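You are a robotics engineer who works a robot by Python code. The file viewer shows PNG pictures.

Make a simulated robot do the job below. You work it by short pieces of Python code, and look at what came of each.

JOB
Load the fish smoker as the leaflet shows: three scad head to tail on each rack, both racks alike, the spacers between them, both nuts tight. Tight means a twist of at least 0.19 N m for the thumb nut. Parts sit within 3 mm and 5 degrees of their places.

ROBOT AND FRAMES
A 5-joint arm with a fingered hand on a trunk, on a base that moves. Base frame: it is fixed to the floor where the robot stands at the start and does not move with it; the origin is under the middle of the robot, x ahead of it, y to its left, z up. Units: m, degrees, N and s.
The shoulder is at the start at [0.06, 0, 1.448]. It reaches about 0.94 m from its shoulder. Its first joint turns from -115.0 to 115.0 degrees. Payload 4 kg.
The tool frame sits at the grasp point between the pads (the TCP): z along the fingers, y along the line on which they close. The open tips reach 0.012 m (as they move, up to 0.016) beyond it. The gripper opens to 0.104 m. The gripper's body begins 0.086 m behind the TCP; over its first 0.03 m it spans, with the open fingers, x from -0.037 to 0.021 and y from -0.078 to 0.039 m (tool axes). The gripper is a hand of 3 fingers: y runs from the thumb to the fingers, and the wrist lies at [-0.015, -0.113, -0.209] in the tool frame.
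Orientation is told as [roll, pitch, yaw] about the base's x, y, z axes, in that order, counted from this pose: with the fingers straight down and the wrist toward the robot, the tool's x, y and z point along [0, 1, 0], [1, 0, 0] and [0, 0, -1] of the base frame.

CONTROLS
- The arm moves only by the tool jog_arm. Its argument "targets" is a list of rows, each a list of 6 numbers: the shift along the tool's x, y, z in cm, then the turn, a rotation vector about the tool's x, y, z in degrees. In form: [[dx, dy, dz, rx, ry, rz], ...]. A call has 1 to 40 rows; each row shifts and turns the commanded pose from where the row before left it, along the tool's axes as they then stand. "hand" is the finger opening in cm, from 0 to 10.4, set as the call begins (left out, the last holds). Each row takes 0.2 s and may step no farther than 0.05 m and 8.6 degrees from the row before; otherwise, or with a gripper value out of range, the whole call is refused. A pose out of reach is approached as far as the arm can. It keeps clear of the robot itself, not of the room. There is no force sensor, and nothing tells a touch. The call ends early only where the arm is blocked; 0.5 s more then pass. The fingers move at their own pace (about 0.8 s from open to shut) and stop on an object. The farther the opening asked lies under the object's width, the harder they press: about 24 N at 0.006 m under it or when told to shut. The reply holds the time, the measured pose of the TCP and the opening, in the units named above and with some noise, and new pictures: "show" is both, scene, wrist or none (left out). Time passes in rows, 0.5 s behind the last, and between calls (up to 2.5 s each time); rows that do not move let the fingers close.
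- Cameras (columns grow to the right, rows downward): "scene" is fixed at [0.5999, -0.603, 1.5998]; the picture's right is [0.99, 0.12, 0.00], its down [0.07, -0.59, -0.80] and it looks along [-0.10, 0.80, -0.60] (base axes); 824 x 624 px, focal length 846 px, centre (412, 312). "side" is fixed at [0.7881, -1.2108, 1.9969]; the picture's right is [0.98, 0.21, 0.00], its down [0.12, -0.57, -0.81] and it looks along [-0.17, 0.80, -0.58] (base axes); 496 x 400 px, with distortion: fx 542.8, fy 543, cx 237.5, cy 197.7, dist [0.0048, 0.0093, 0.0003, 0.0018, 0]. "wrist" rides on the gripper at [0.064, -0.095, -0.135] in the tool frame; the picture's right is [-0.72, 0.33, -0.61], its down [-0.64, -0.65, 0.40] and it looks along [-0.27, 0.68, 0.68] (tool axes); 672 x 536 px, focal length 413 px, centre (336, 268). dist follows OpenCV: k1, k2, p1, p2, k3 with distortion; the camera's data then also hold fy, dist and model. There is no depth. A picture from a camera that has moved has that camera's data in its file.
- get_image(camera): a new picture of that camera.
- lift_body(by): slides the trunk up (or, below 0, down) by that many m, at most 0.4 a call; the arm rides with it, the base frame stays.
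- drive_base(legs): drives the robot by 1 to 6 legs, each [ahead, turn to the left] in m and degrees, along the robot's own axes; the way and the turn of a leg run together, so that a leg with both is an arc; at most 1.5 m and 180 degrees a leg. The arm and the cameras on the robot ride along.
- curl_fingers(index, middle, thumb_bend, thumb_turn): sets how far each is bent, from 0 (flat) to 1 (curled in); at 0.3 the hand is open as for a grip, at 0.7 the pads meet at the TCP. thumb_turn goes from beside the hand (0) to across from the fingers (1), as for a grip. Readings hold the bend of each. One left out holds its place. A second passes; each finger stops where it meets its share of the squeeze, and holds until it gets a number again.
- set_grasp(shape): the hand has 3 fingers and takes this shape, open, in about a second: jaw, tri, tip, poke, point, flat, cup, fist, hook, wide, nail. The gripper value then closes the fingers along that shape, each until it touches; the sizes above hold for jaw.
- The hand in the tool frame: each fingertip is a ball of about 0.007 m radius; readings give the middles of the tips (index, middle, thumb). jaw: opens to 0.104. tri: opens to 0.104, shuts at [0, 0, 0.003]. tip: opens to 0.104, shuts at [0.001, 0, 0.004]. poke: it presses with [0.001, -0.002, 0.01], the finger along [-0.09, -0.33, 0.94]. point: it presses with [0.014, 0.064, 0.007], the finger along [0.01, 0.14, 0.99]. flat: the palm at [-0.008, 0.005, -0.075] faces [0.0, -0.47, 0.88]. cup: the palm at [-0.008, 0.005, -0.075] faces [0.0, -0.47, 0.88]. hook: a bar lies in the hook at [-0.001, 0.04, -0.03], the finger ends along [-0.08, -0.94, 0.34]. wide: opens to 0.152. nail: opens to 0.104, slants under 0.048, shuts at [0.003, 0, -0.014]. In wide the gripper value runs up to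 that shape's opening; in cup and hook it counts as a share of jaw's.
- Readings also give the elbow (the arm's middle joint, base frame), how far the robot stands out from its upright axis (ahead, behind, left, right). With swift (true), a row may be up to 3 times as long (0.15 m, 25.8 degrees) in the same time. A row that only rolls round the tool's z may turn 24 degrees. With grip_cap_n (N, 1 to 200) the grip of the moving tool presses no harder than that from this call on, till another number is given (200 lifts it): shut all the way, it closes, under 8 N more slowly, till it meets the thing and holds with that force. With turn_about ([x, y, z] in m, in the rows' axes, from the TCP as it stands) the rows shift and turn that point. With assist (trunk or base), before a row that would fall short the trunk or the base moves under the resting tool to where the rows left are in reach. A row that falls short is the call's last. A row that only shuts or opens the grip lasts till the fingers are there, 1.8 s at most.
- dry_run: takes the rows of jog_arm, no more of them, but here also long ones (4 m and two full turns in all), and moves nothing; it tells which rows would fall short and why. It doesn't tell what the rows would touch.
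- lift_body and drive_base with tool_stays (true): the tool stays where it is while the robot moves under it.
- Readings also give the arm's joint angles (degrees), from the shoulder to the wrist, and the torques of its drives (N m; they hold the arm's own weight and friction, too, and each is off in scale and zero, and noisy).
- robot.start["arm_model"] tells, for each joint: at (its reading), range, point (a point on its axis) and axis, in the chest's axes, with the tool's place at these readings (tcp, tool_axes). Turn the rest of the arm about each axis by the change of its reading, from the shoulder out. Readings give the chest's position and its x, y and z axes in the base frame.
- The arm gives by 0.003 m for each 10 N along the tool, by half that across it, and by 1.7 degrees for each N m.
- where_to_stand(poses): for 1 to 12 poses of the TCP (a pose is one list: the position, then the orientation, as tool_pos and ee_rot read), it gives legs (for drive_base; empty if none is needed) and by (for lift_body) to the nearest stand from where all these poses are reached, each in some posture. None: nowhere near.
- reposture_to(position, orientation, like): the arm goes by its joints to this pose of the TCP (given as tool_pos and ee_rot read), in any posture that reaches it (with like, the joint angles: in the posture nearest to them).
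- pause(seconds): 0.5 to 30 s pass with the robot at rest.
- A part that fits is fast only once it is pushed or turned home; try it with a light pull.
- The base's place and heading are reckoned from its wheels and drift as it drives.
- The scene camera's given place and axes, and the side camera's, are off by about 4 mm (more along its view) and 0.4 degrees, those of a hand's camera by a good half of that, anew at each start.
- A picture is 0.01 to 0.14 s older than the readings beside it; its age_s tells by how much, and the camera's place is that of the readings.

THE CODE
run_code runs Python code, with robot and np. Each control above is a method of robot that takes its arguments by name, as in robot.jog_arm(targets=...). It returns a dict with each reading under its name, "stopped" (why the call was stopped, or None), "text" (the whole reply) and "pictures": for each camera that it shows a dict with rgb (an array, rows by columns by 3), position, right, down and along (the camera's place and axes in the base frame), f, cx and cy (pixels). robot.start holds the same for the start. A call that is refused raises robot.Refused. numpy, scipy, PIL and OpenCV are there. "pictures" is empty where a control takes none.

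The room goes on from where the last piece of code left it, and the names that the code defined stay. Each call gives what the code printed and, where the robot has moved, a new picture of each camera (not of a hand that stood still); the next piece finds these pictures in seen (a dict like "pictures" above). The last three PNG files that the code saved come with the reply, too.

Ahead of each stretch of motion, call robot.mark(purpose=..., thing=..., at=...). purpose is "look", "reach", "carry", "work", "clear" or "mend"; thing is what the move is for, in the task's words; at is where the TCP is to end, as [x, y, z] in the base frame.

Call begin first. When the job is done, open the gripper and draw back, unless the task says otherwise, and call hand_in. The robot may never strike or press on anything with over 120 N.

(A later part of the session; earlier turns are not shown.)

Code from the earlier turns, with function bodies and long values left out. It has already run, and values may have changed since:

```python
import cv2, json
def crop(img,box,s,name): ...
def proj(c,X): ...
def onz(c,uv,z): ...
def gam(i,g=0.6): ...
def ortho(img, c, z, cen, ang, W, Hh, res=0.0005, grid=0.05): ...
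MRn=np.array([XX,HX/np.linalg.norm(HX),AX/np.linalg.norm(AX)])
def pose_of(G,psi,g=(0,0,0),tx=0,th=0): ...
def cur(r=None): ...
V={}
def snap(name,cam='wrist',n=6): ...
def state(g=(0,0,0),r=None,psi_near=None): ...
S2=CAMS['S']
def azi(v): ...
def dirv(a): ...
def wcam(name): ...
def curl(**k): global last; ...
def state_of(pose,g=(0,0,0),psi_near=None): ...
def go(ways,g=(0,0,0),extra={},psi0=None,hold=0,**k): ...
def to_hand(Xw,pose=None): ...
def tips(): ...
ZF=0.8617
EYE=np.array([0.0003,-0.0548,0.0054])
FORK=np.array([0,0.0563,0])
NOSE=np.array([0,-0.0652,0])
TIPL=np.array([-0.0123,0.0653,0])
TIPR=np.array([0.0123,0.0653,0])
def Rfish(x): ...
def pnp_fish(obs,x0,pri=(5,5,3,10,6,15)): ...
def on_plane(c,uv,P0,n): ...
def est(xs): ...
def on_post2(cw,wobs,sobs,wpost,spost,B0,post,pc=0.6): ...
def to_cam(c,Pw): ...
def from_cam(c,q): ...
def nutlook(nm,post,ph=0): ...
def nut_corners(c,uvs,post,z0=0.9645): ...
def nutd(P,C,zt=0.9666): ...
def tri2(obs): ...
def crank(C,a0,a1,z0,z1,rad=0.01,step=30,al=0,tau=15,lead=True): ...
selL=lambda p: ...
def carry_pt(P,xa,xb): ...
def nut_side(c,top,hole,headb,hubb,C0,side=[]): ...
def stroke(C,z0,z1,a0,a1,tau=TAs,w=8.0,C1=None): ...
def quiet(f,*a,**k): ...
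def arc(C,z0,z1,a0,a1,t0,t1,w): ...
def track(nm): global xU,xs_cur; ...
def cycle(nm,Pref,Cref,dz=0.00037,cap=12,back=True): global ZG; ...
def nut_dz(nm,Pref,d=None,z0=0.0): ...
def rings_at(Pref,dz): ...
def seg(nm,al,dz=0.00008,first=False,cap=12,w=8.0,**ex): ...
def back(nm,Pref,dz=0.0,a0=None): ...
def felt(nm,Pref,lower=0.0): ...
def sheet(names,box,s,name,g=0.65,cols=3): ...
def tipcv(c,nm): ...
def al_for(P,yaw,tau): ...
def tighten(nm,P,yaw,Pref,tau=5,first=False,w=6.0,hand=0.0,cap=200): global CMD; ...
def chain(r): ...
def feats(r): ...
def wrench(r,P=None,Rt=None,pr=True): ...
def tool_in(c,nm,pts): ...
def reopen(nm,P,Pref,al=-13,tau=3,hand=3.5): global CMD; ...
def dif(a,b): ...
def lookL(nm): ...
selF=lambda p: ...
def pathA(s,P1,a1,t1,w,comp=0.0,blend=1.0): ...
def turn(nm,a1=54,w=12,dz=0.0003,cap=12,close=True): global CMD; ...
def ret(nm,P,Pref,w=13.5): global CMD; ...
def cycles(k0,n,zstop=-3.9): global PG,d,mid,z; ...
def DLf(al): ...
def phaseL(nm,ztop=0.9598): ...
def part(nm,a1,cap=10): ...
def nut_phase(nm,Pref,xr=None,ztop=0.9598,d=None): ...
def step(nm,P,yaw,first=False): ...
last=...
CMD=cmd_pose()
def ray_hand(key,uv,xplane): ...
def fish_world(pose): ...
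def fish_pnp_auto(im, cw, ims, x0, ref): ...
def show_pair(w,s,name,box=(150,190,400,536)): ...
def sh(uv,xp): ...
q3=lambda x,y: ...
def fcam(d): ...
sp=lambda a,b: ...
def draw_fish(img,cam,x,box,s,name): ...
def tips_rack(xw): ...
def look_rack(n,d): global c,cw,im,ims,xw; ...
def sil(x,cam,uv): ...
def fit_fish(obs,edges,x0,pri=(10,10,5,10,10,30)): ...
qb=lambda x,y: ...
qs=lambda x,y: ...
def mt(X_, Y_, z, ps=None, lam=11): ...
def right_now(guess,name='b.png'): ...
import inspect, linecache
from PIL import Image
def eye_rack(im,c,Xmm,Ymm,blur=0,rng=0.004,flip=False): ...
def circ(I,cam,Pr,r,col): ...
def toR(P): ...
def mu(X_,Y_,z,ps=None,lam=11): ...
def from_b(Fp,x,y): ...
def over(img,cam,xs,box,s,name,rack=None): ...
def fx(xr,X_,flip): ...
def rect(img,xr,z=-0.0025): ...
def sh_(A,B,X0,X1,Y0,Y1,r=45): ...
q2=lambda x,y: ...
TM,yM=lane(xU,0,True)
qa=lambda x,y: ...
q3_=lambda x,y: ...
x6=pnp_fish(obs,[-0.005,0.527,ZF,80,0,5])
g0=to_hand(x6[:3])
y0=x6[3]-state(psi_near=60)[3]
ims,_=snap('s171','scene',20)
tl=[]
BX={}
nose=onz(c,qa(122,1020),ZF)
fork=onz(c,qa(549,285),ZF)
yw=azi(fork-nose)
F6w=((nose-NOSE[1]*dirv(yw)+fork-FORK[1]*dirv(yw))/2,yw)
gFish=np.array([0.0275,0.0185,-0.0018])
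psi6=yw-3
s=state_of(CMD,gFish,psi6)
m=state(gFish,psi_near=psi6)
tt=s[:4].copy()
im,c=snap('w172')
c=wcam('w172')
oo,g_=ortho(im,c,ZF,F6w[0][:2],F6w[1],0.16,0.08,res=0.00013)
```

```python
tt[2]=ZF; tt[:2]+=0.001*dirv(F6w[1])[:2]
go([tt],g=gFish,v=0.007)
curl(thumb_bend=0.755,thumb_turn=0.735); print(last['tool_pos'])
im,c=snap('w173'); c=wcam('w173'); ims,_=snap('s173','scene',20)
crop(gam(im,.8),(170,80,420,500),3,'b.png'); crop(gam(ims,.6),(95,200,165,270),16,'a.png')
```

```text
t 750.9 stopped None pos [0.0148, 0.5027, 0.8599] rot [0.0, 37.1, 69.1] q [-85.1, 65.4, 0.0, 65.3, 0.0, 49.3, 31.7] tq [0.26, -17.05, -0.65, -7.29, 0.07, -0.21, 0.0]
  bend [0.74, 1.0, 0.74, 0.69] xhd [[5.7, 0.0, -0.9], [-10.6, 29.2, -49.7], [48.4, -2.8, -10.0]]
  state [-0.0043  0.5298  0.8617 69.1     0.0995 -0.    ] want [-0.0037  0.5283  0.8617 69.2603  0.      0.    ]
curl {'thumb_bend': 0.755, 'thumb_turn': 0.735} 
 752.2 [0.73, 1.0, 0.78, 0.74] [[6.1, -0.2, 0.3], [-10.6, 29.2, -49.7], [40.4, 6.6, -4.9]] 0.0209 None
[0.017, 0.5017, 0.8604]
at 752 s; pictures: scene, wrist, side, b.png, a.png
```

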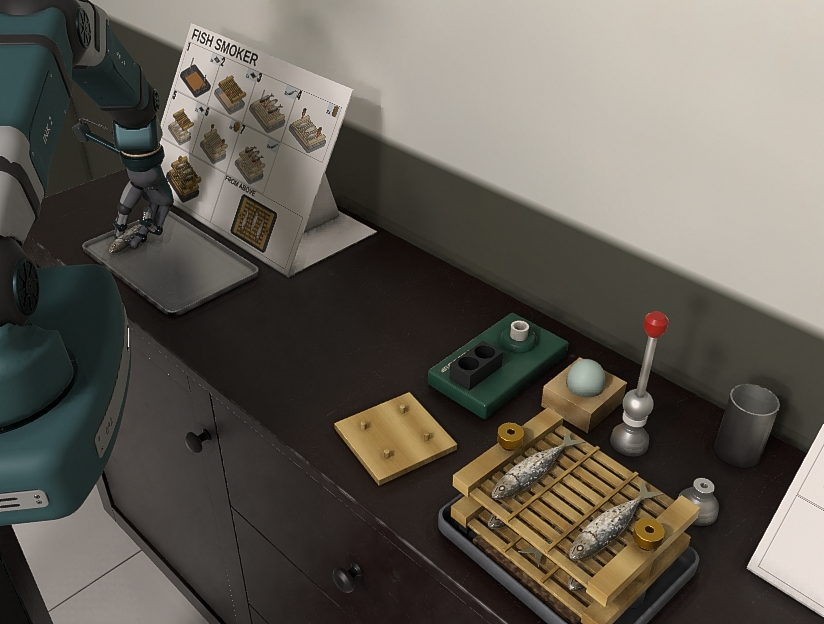

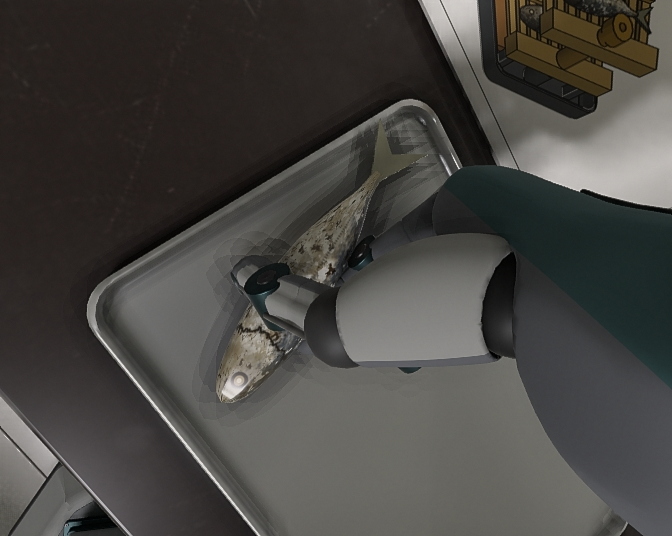

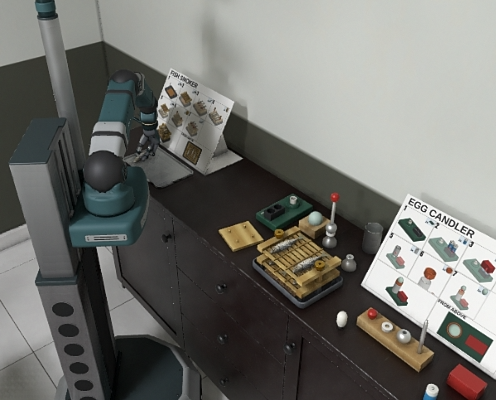

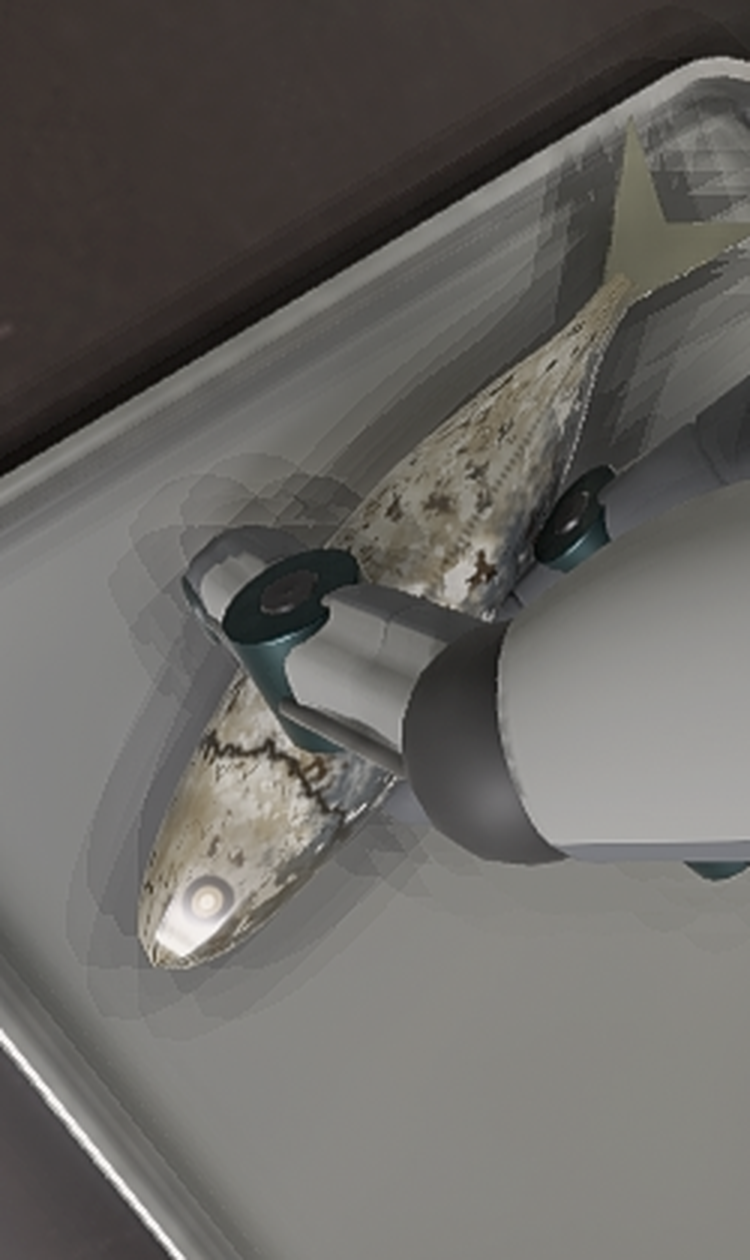

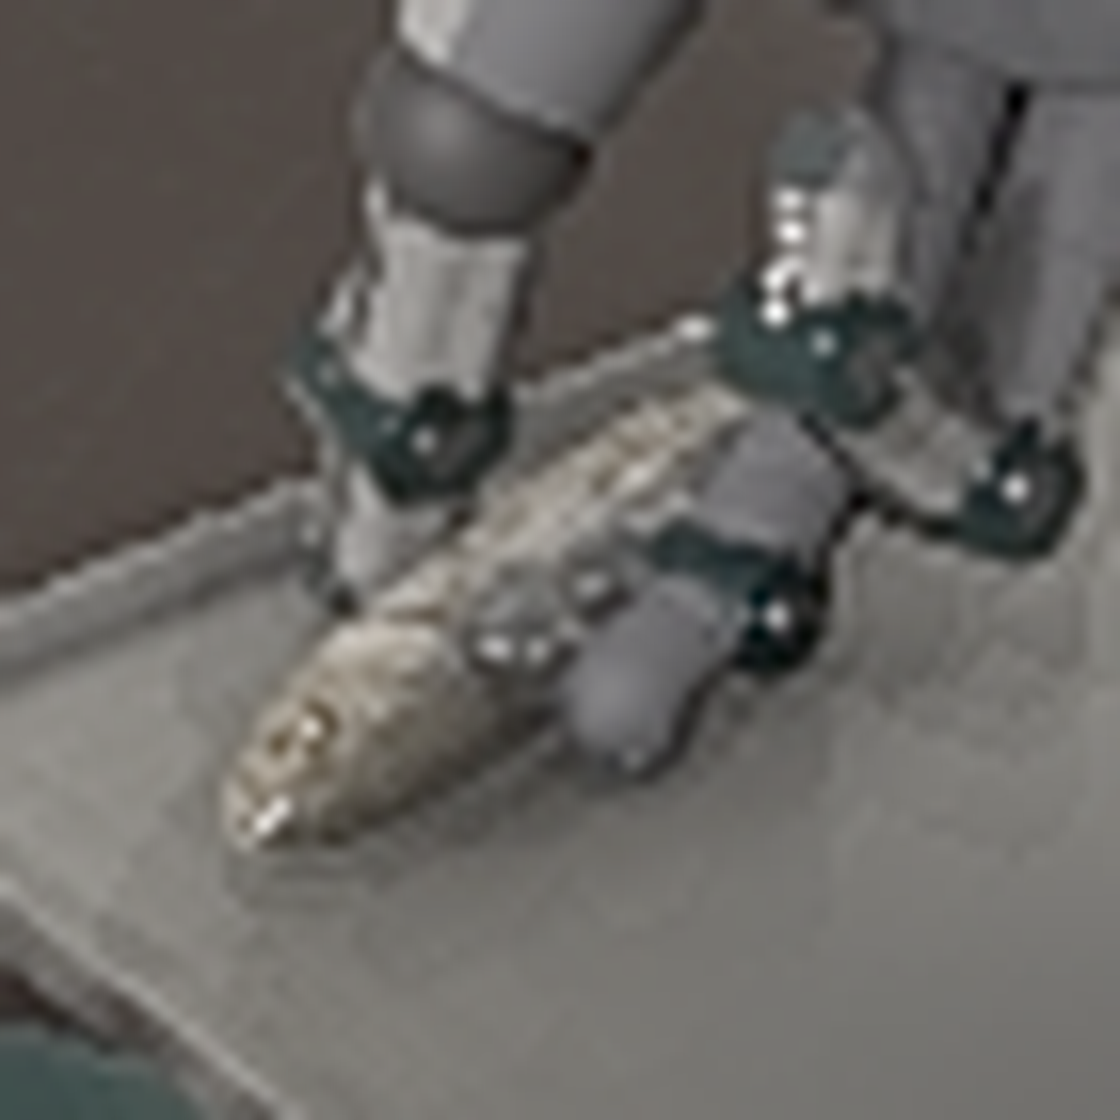

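```python
q3_=lambda x,y:np.array([95+x/16,200+y/16])
obs=[(c,EYE,qa(207,902),.6),(c,FORK,qa(667,222),.6),(c,TIPL,qa(631,114),1),(c,TIPR,np.array([428.5,155.5]),1),(c,NOSE,qa(157,967),1),(S2,EYE,q3_(310,730),.5),(S2,NOSE,q3_(245,835),1)]
x6=pnp_fish(obs,[-0.0,0.527,ZF,75,0,0]); print(x6.round(4),(to_hand(x6[:3])*1000).round(1),x6[3]-state(psi_near=55)[3])
Pt=tri2([(c,qa(238,580)),(S2,q3_(385,545))]); Pi=tri2([(c,qa(425,775)),(S2,q3_(620,700))])
for P in (Pt,Pi): print(P.round(4),(to_hand(P)*1000).round(1),((P-x6[:3])@Rfish(x6)*1000).round(1))
print(((tips()-x6[:3])@Rfish(x6)*1000).round(1),last['joint torques'])
```

```text
res [ 0.7  0.4  0.5 -0.3  0.5  1.3 -1.1 -1.1 -0.6 -0.6 -1.4  0.6 -0.4  0.2]
[  0.0025   0.5342   0.8627  74.3942  -0.0289 -10.6617] [25.1 25.1 -2.2] 5.354270811147757
[-0.0212  0.5223  0.8652] [43.   5.6 -4.8] [-18.9 -17.8   6.1]
[0.0114 0.5043 0.8607] [ 6.2  0.4 -0.3] [ 15.9 -26.4  -5. ]
[[ 15.8 -27.   -5.6]
 [ 44.2   0.6  40. ]
 [-16.2 -17.    5.8]] [-0.17, -14.95, -0.62, -6.16, 0.06, 0.01, -0.06]
at 752 s; pictures: none, as the robot has not moved
```

```python
g0=to_hand(x6[:3]); y0=x6[3]-state(psi_near=60)[3]
robot.mark(purpose='carry',thing='scad 6 to the middle lane of the upper rack',at=[float(v) for v in pose_of(TM,yM-360-y0,g0)[0]])
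s=state_of(CMD,g0,60)
go([[s[0],s[1],s[2]+0.014,s[3]]],g=g0,v=0.005)
im,c=snap('w174'); c=wcam('w174'); ims,_=snap('s174','scene',20)
crop(gam(im,.8),(190,80,440,500),3,'b.png'); crop(gam(ims,.6),(95,195,165,265),16,'a.png')
```

```text
t 753.5 stopped None pos [0.0156, 0.5018, 0.8718] rot [0.0, 37.1, 69.0] q [-85.2, 63.7, 0.0, 66.3, 0.0, 50.0, 31.8] tq [0.35, -16.39, -0.74, -7.76, 0.04, 0.04, -0.05]
  bend [0.74, 1.0, 0.75, 0.78] xhd [[4.6, -2.9, -3.9], [-10.6, 29.2, -49.7], [34.6, 3.6, -4.2]]
  state [ 0.0012  0.5343  0.874  69.      0.0995  0.    ] want [ 0.0008  0.5336  0.8761 69.2603  0.      0.    ]
at 753 s; pictures: scene, wrist, side, b.png, a.png
```

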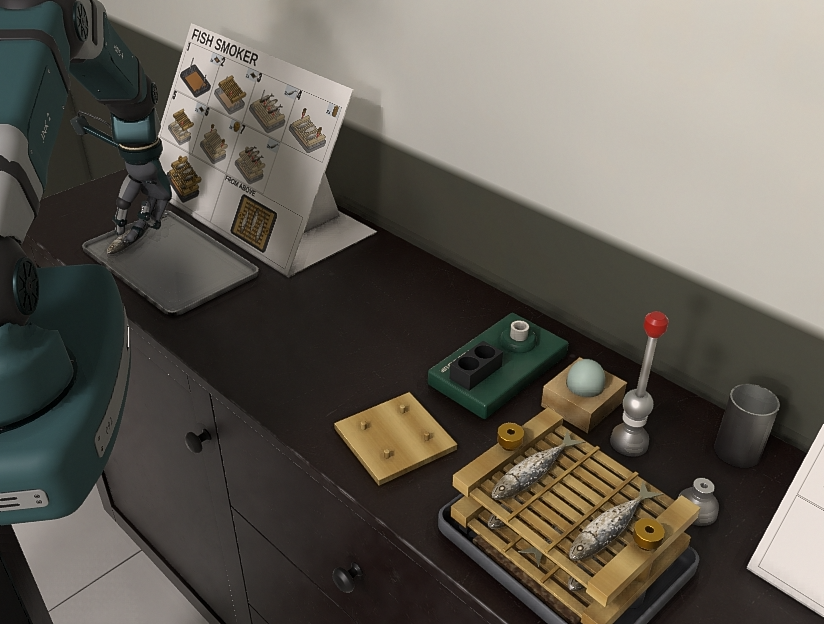

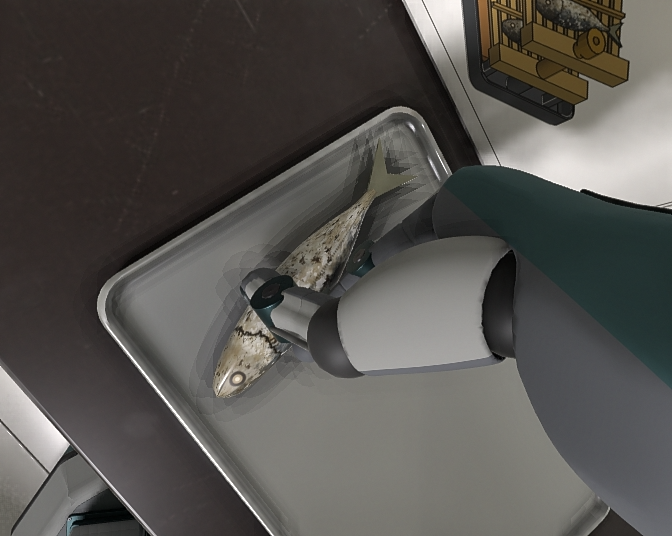

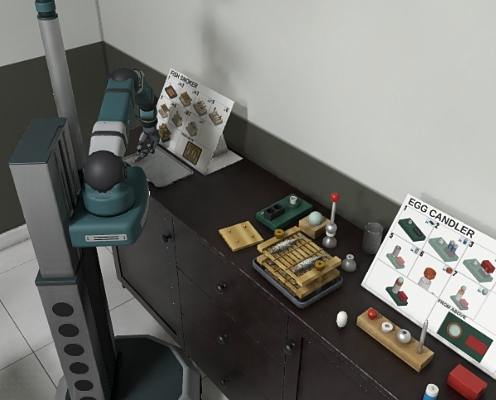

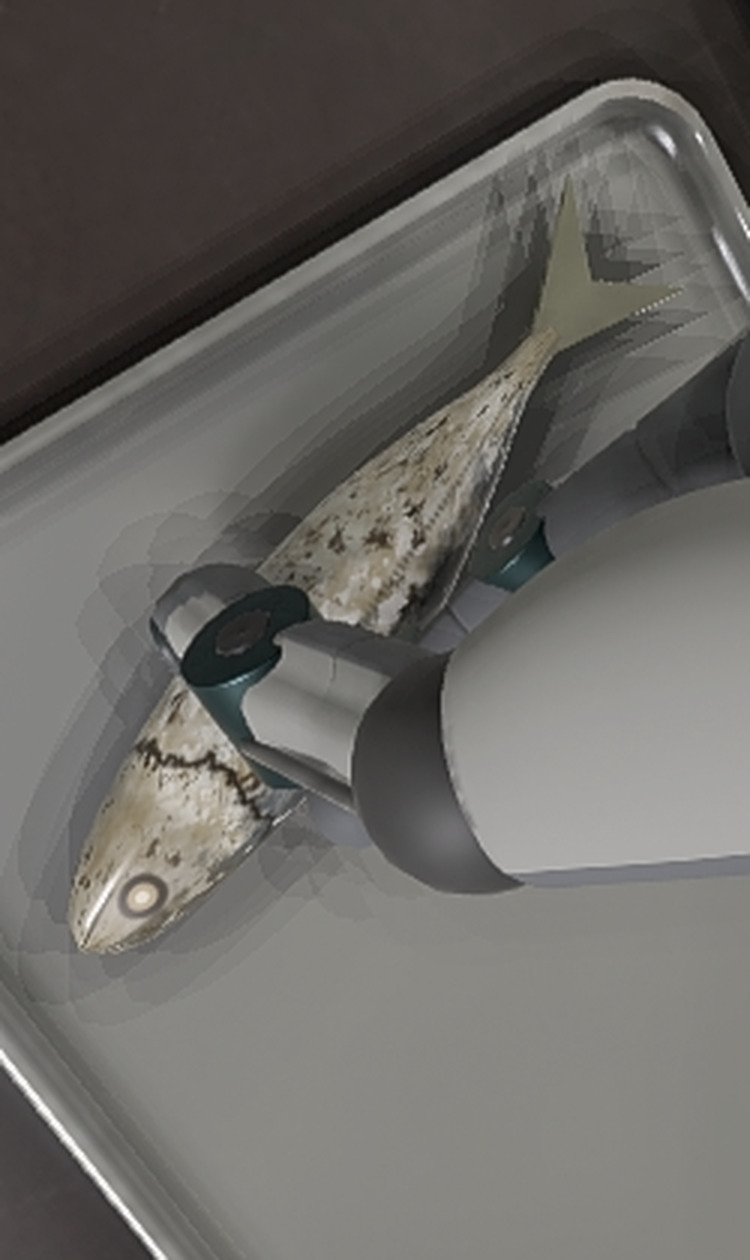

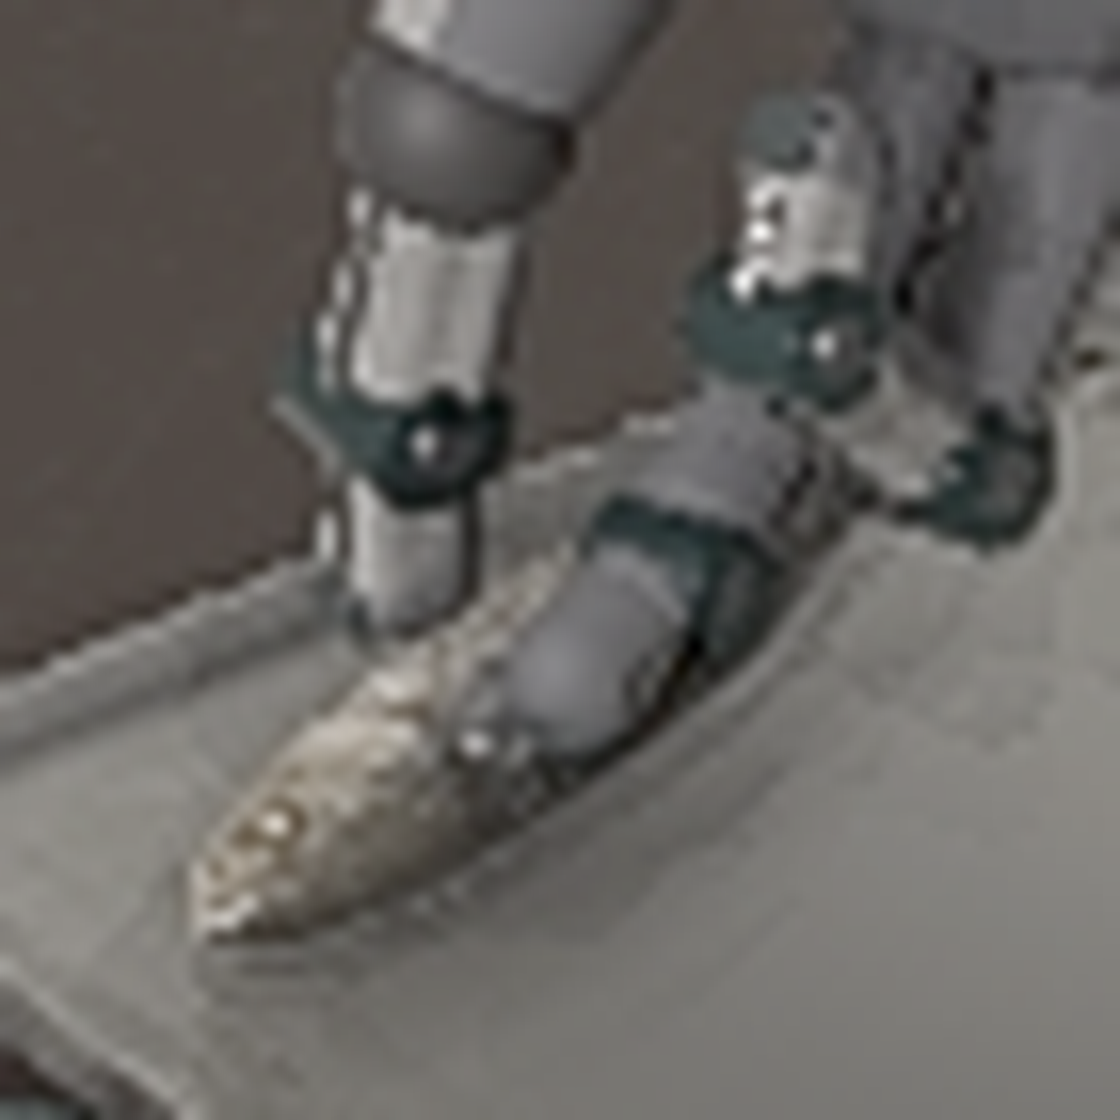

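```python
qb_=lambda x,y:np.array([190+x/3,80+y/3])
nose=onz(c,qb_(84,950),ZF); fork=onz(c,qb_(589,282),ZF); print(np.linalg.norm(fork-nose))
yw=azi(fork-nose); F6w=((nose-NOSE[1]*dirv(yw)+fork-FORK[1]*dirv(yw))/2,yw); print(F6w,to_hand(F6w[0])*1000,yw-state(psi_near=60)[3])
gFish=np.array([0.0272,0.0150,-0.0012]); psi6=yw-3
robot.mark(purpose='mend',thing='scad 6 (slipped back onto the tray)',at=[float(v) for v in pose_of(F6w[0],psi6,gFish)[0]])
curl(index=0.73,thumb_bend=0.70,thumb_turn=0.60)
s=state_of(CMD,gFish,psi6); m=state(gFish,psi_near=psi6); tt=s[:4].copy(); tt[:2]+=F6w[0][:2]-m[:2]; tt[2]=ZF+0.014; tt[3]=psi6+s[3]-m[3]
go([tt],g=gFish,v=0.004)
im,c=snap('w175'); c=wcam('w175')
oo,g_=ortho(im,c,ZF,F6w[0][:2],F6w[1],0.16,0.08,res=0.00013); Image.fromarray(gam(oo,.75)).save('a.png'); print(to_hand(F6w[0])*1000)
```

```text
0.12125635534041423
(array([0.0055, 0.5309, 0.8617]), np.float64(71.75663078825018)) [19.841  23.5831 10.0591] 2.7566307882501775
curl {'index': 0.73, 'thumb_bend': 0.7, 'thumb_turn': 0.6} 
 754.8 [0.73, 1.0, 0.71, 0.67] [[5.6, -0.2, -0.3], [-10.6, 29.2, -49.7], [47.2, -2.6, -9.5]] 0.0288 None
t 755.8 stopped None pos [0.025, 0.5069, 0.8734] rot [0.0, 37.1, 69.0] q [-84.2, 64.2, 0.0, 64.9, 0.0, 50.9, 30.8] tq [0.03, -16.52, -0.75, -8.11, 0.07, -0.03, -0.09]
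  bend [0.73, 1.0, 0.74, 0.69] xhd [[5.8, -0.6, 0.4], [-10.6, 29.2, -49.7], [48.7, -4.2, -9.8]]
  state [ 0.005   0.5307  0.8746 69.      0.0995  0.    ] want [ 0.0053  0.5298  0.8757 69.0169  0.      0.    ]
[26.789  15.4559 11.6732]
at 756 s; pictures: scene, wrist, side, a.png
```

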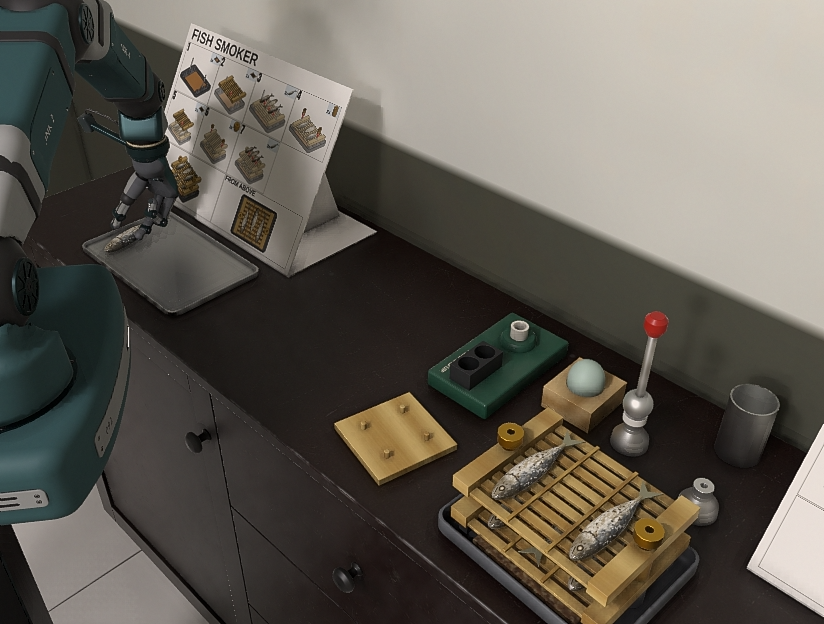

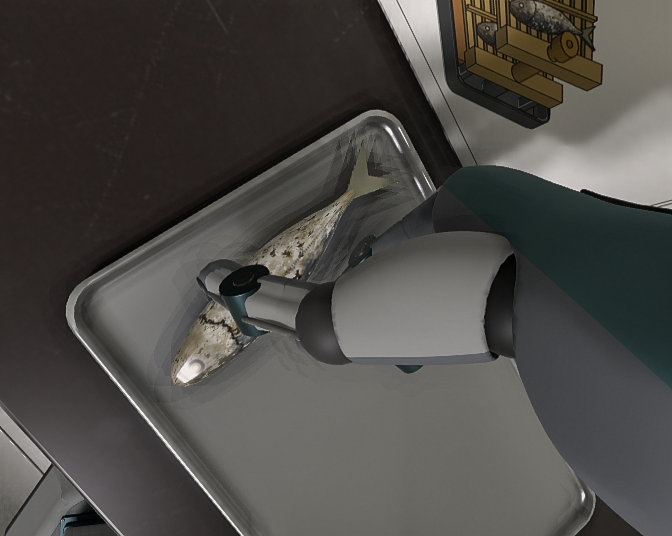

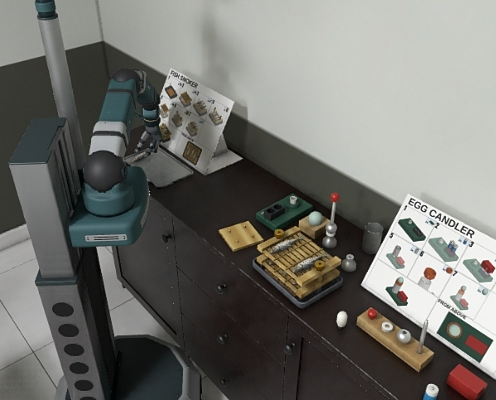

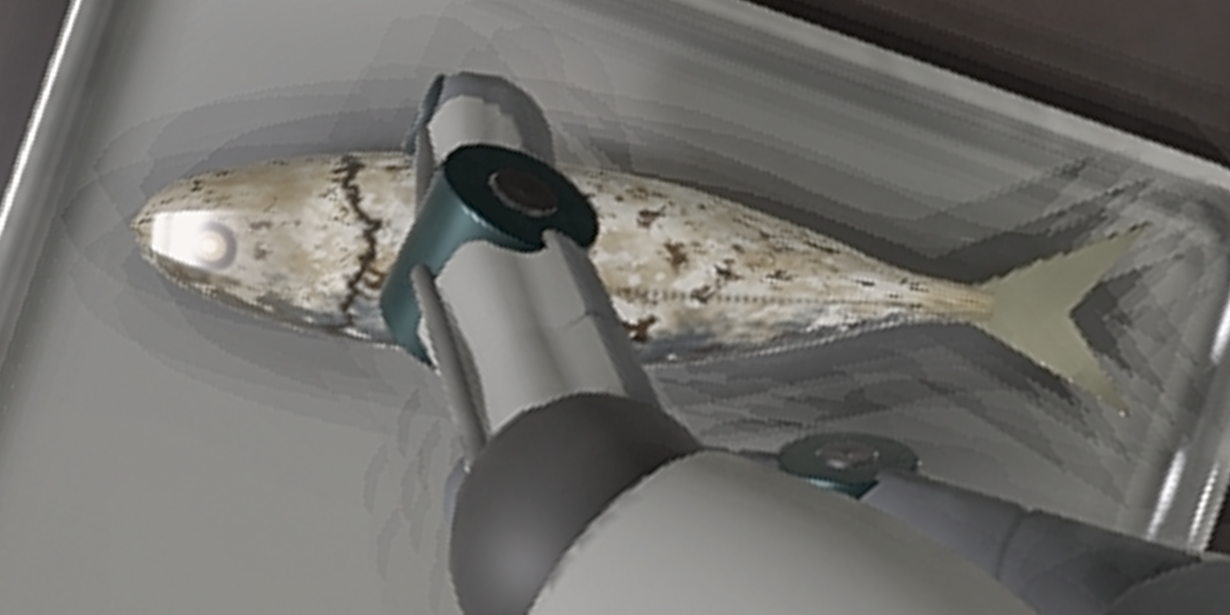

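```python
nose=from_b(F6w,135,228); fork=from_b(F6w,1072,314); yw=azi(fork-nose); F6w=((nose-NOSE[1]*dirv(yw)+fork-FORK[1]*dirv(yw))/2,yw); print(F6w)
psi6=yw-3
s=state_of(CMD,gFish,psi6); m=state(gFish,psi_near=psi6); tt=s[:4].copy(); tt[:2]+=F6w[0][:2]-m[:2]; tt[2]=ZF+0.0003; tt[3]=psi6+s[3]-m[3]
a=tt.copy(); a[2]+=0.012
go([a,tt],g=gFish,v=0.005,smooth=0.3)
im,c=snap('w176'); c=wcam('w176')
oo,g_=ortho(im,c,ZF,F6w[0][:2],F6w[1],0.16,0.08,res=0.00013); Image.fromarray(gam(oo,.75)).save('c.png'); print(to_hand(F6w[0])*1000)
curl(thumb_bend=0.755,thumb_turn=0.775); print(last['tool_pos'],last['joint torques'])
im,c=snap('w177'); c=wcam('w177'); ims,_=snap('s177','scene',20)
crop(gam(im,.8),(190,80,440,500),3,'b.png'); crop(gam(ims,.6),(95,200,165,270),16,'a.png')
```

```text
(array([0.0023, 0.5351, 0.8617]), np.float64(66.51258561122647))
t 757.1 stopped None pos [0.0207, 0.5093, 0.8598] rot [-0.1, 37.0, 63.5] q [-84.4, 65.8, 0.0, 64.2, 0.0, 50.1, 36.6] tq [0.22, -16.93, -0.35, -7.58, 0.01, -0.07, -0.08]
  bend [0.73, 1.0, 0.74, 0.69] xhd [[5.6, 0.6, -1.1], [-10.6, 29.2, -49.7], [48.7, -4.2, -9.8]]
  state [ 0.003   0.5348  0.861  63.5602 -0.0005 -0.0799] want [ 0.0027  0.5342  0.862  63.5295  0.      0.    ]
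[27.9227 14.8801 -1.9388]
curl {'thumb_bend': 0.755, 'thumb_turn': 0.775} 
 758.2 [0.73, 1.0, 0.72, 0.79] [[7.7, 1.8, 0.5], [-10.6, 29.2, -49.7], [38.9, -0.8, -5.7]] 0.0184 None
[0.0203, 0.5103, 0.8627] [0.15, -15.63, -0.59, -6.55, 0.05, -0.26, -0.02]
at 758 s; pictures: scene, wrist, side, c.png, b.png, a.png
```

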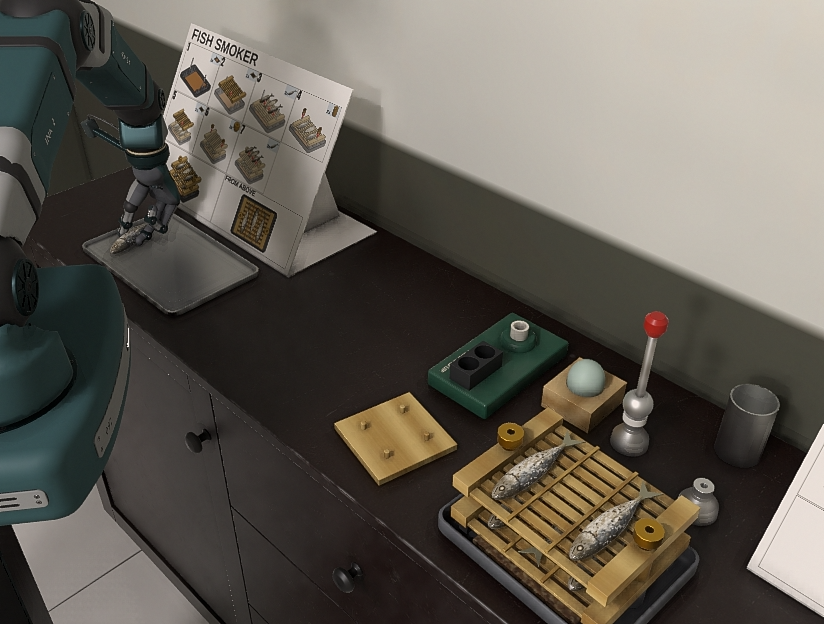

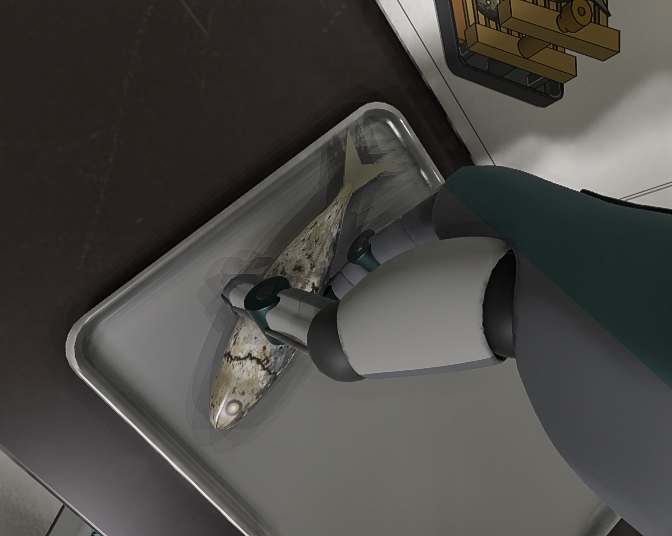

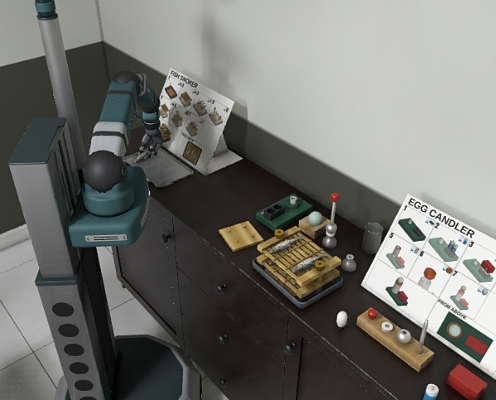

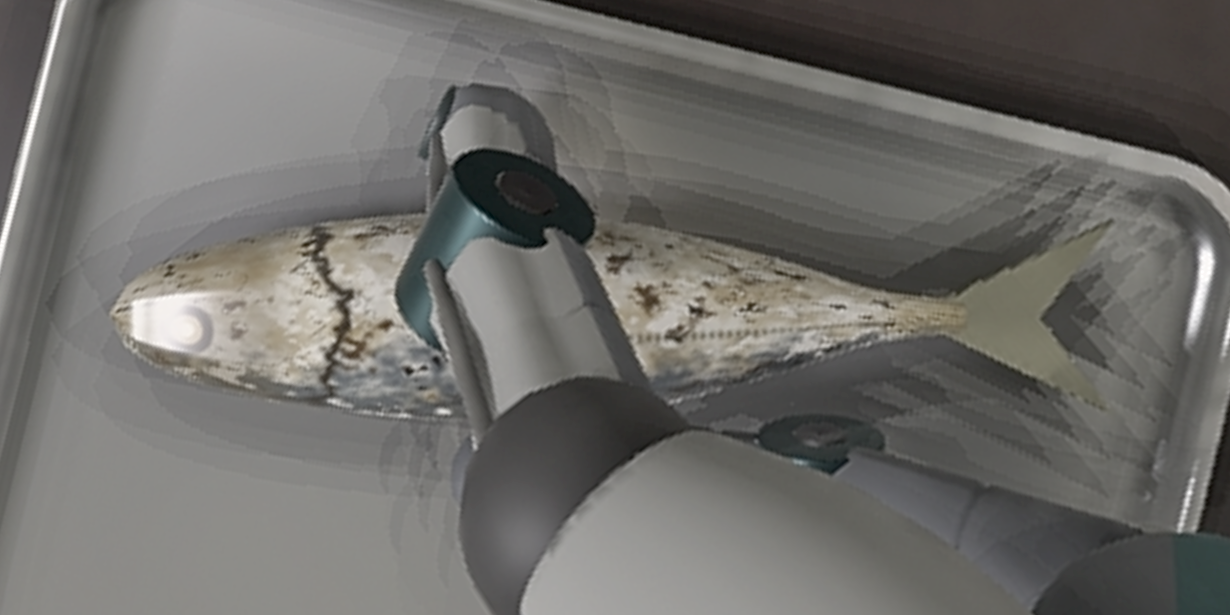

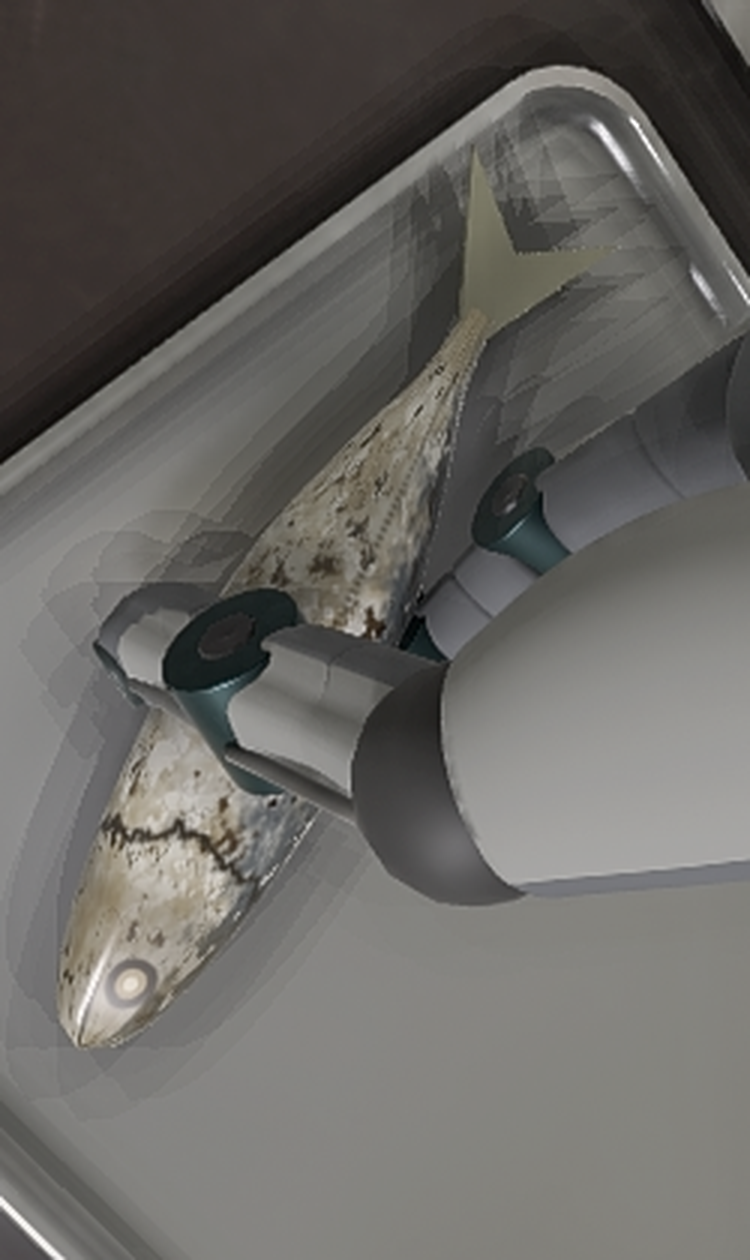

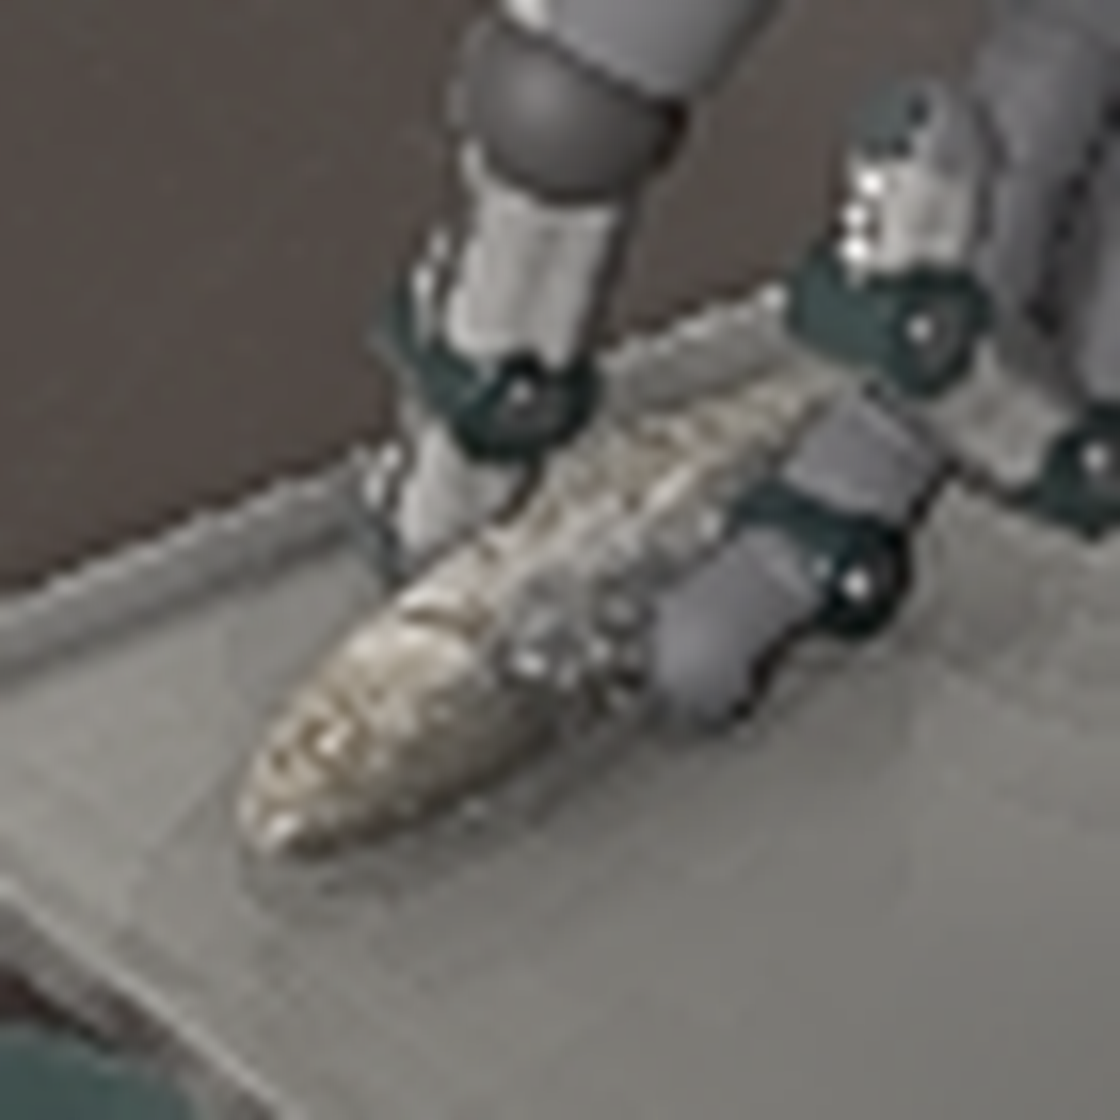

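```python
obs=[(c,EYE,qb_(131,984),.6),(c,FORK,qb_(514,251),.6),(c,TIPL,qb_(473,148),1),(c,TIPR,qb_(614,252),1),(c,NOSE,qb_(81,1045),1),(S2,EYE,q3_(325,742),.5),(S2,NOSE,q3_(265,845),1)]
x6=pnp_fish(obs,[0.003,0.53,ZF,75,0,0]); print(x6.round(4),(to_hand(x6[:3])*1000).round(1),x6[3]-state(psi_near=55)[3])
Pt=tri2([(c,qb_(158,645)),(S2,q3_(445,520))]); 
P=tri2([(c,qb_(512,495)),(c,qb_(512,495)+[0.01,0])]) if False else None
print(Pt.round(4),(to_hand(Pt)*1000).round(1),((Pt-x6[:3])@Rfish(x6)*1000).round(1))
p,R=cur(); F=R@MRn.T
for nm,uv,xp in (('index tip',q3_(705,655),0.006),('index dip pin',q3_(860,580),-0.002)):
    P=on_plane(S2,uv,p+F[:,0]*xp,F[:,0]); print(nm,P.round(4),(to_hand(P)*1000).round(1),((P-x6[:3])@Rfish(x6)*1000).round(1))
print(((tips()-x6[:3])@Rfish(x6)*1000).round(1))
draw_fish(ims,S2,x6,(95,200,165,270),16,'a.png')
```

```text
res [-0.1 -0.   0.3  1.1 -0.  -0.1 -0.3 -1.7 -0.5  0.1  1.  -0.1 -0.1 -0.2]
[ 0.0044  0.5349  0.8613 74.7422 -0.6807  0.3239] [25.2 15.   1.5] 11.262391933333483
[-0.0156  0.5261  0.8666] [39.1 -1.9 -3.8] [-17.  -13.9   5. ]
index tip [0.0158 0.5148 0.8598] [6.  2.1 2.9] [ 16.3 -16.4  -1.6]
index dip pin [0.0295 0.5243 0.8641] [-2.  16.6 -1.4] [27.  -3.7  2.9]
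[[ 14.6 -16.4   0.8]
 [ 37.7   6.3  51.4]
 [-16.5 -12.9   7. ]]
at 758 s; pictures: a.png
```

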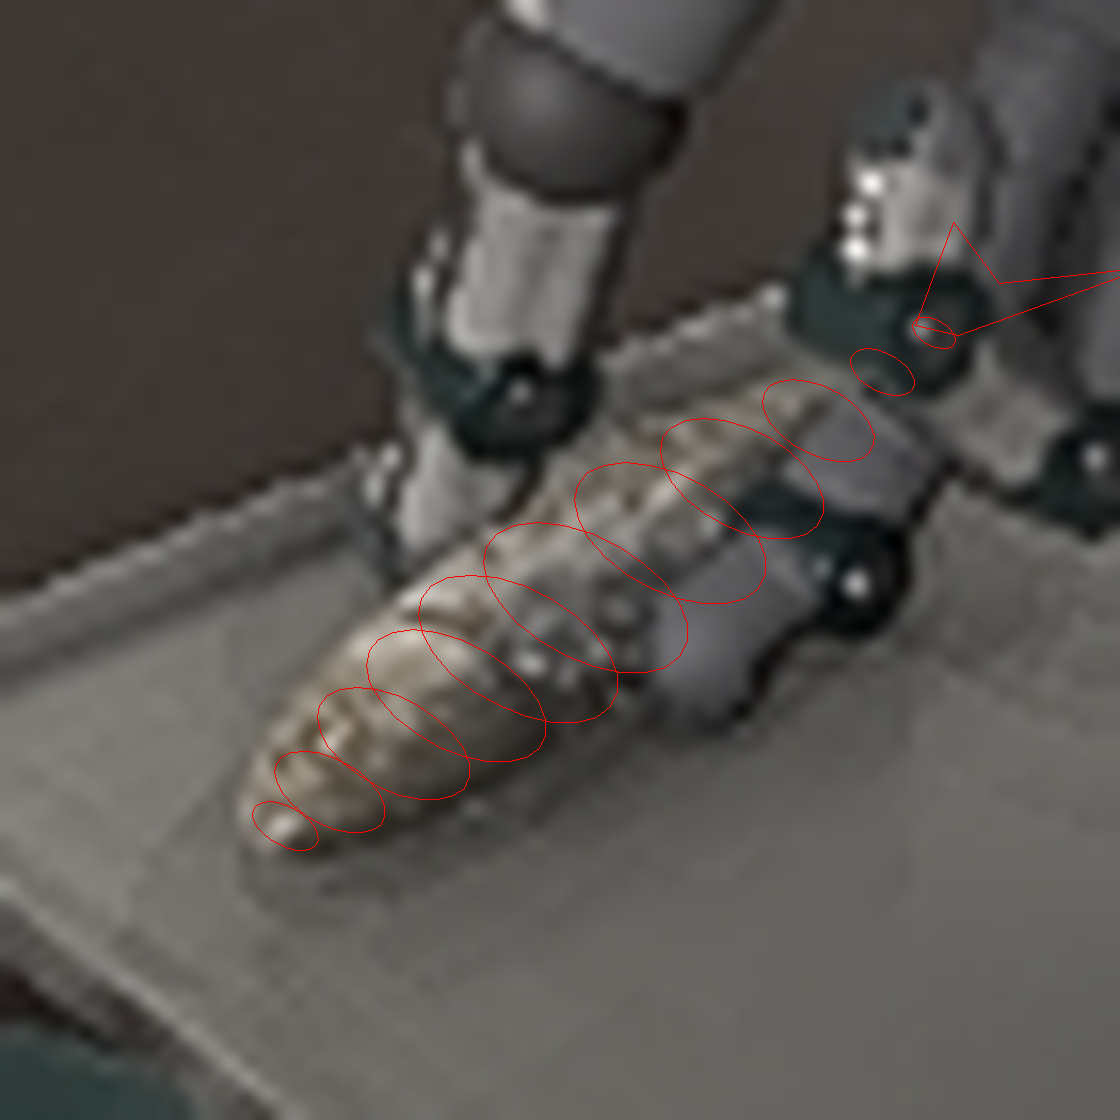

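```python
s=state_of(CMD,gFish,63); s[2]-=0.0035
go([s[:4]],g=gFish,v=0.0015)
im,c=snap('w178'); c=wcam('w178'); ims,_=snap('s178','scene',20)
crop(gam(im,.8),(190,80,440,500),3,'b.png'); crop(gam(ims,.6),(95,200,165,270),16,'a.png')
```

```text
t 759.1 stopped None pos [0.0195, 0.51, 0.8601] rot [0.3, 36.8, 63.7] q [-84.4, 65.8, 0.0, 64.3, 0.0, 49.5, 36.5] tq [0.82, -12.64, -0.49, -4.5, 0.07, -0.03, -0.06]
  bend [0.74, 1.0, 0.74, 0.8] xhd [[7.3, 1.7, -0.5], [-10.6, 29.2, -49.7], [40.0, -2.4, -6.7]]
  off 3.2 0.31 cmd moved by [-0.1  0.4 -0.5]
  state [ 0.0018  0.5355  0.8615 63.5199 -0.2002  0.2402] want [ 0.0027  0.5342  0.8585 63.5295  0.      0.    ]
at 759 s; pictures: scene, wrist, side, b.png, a.png
```

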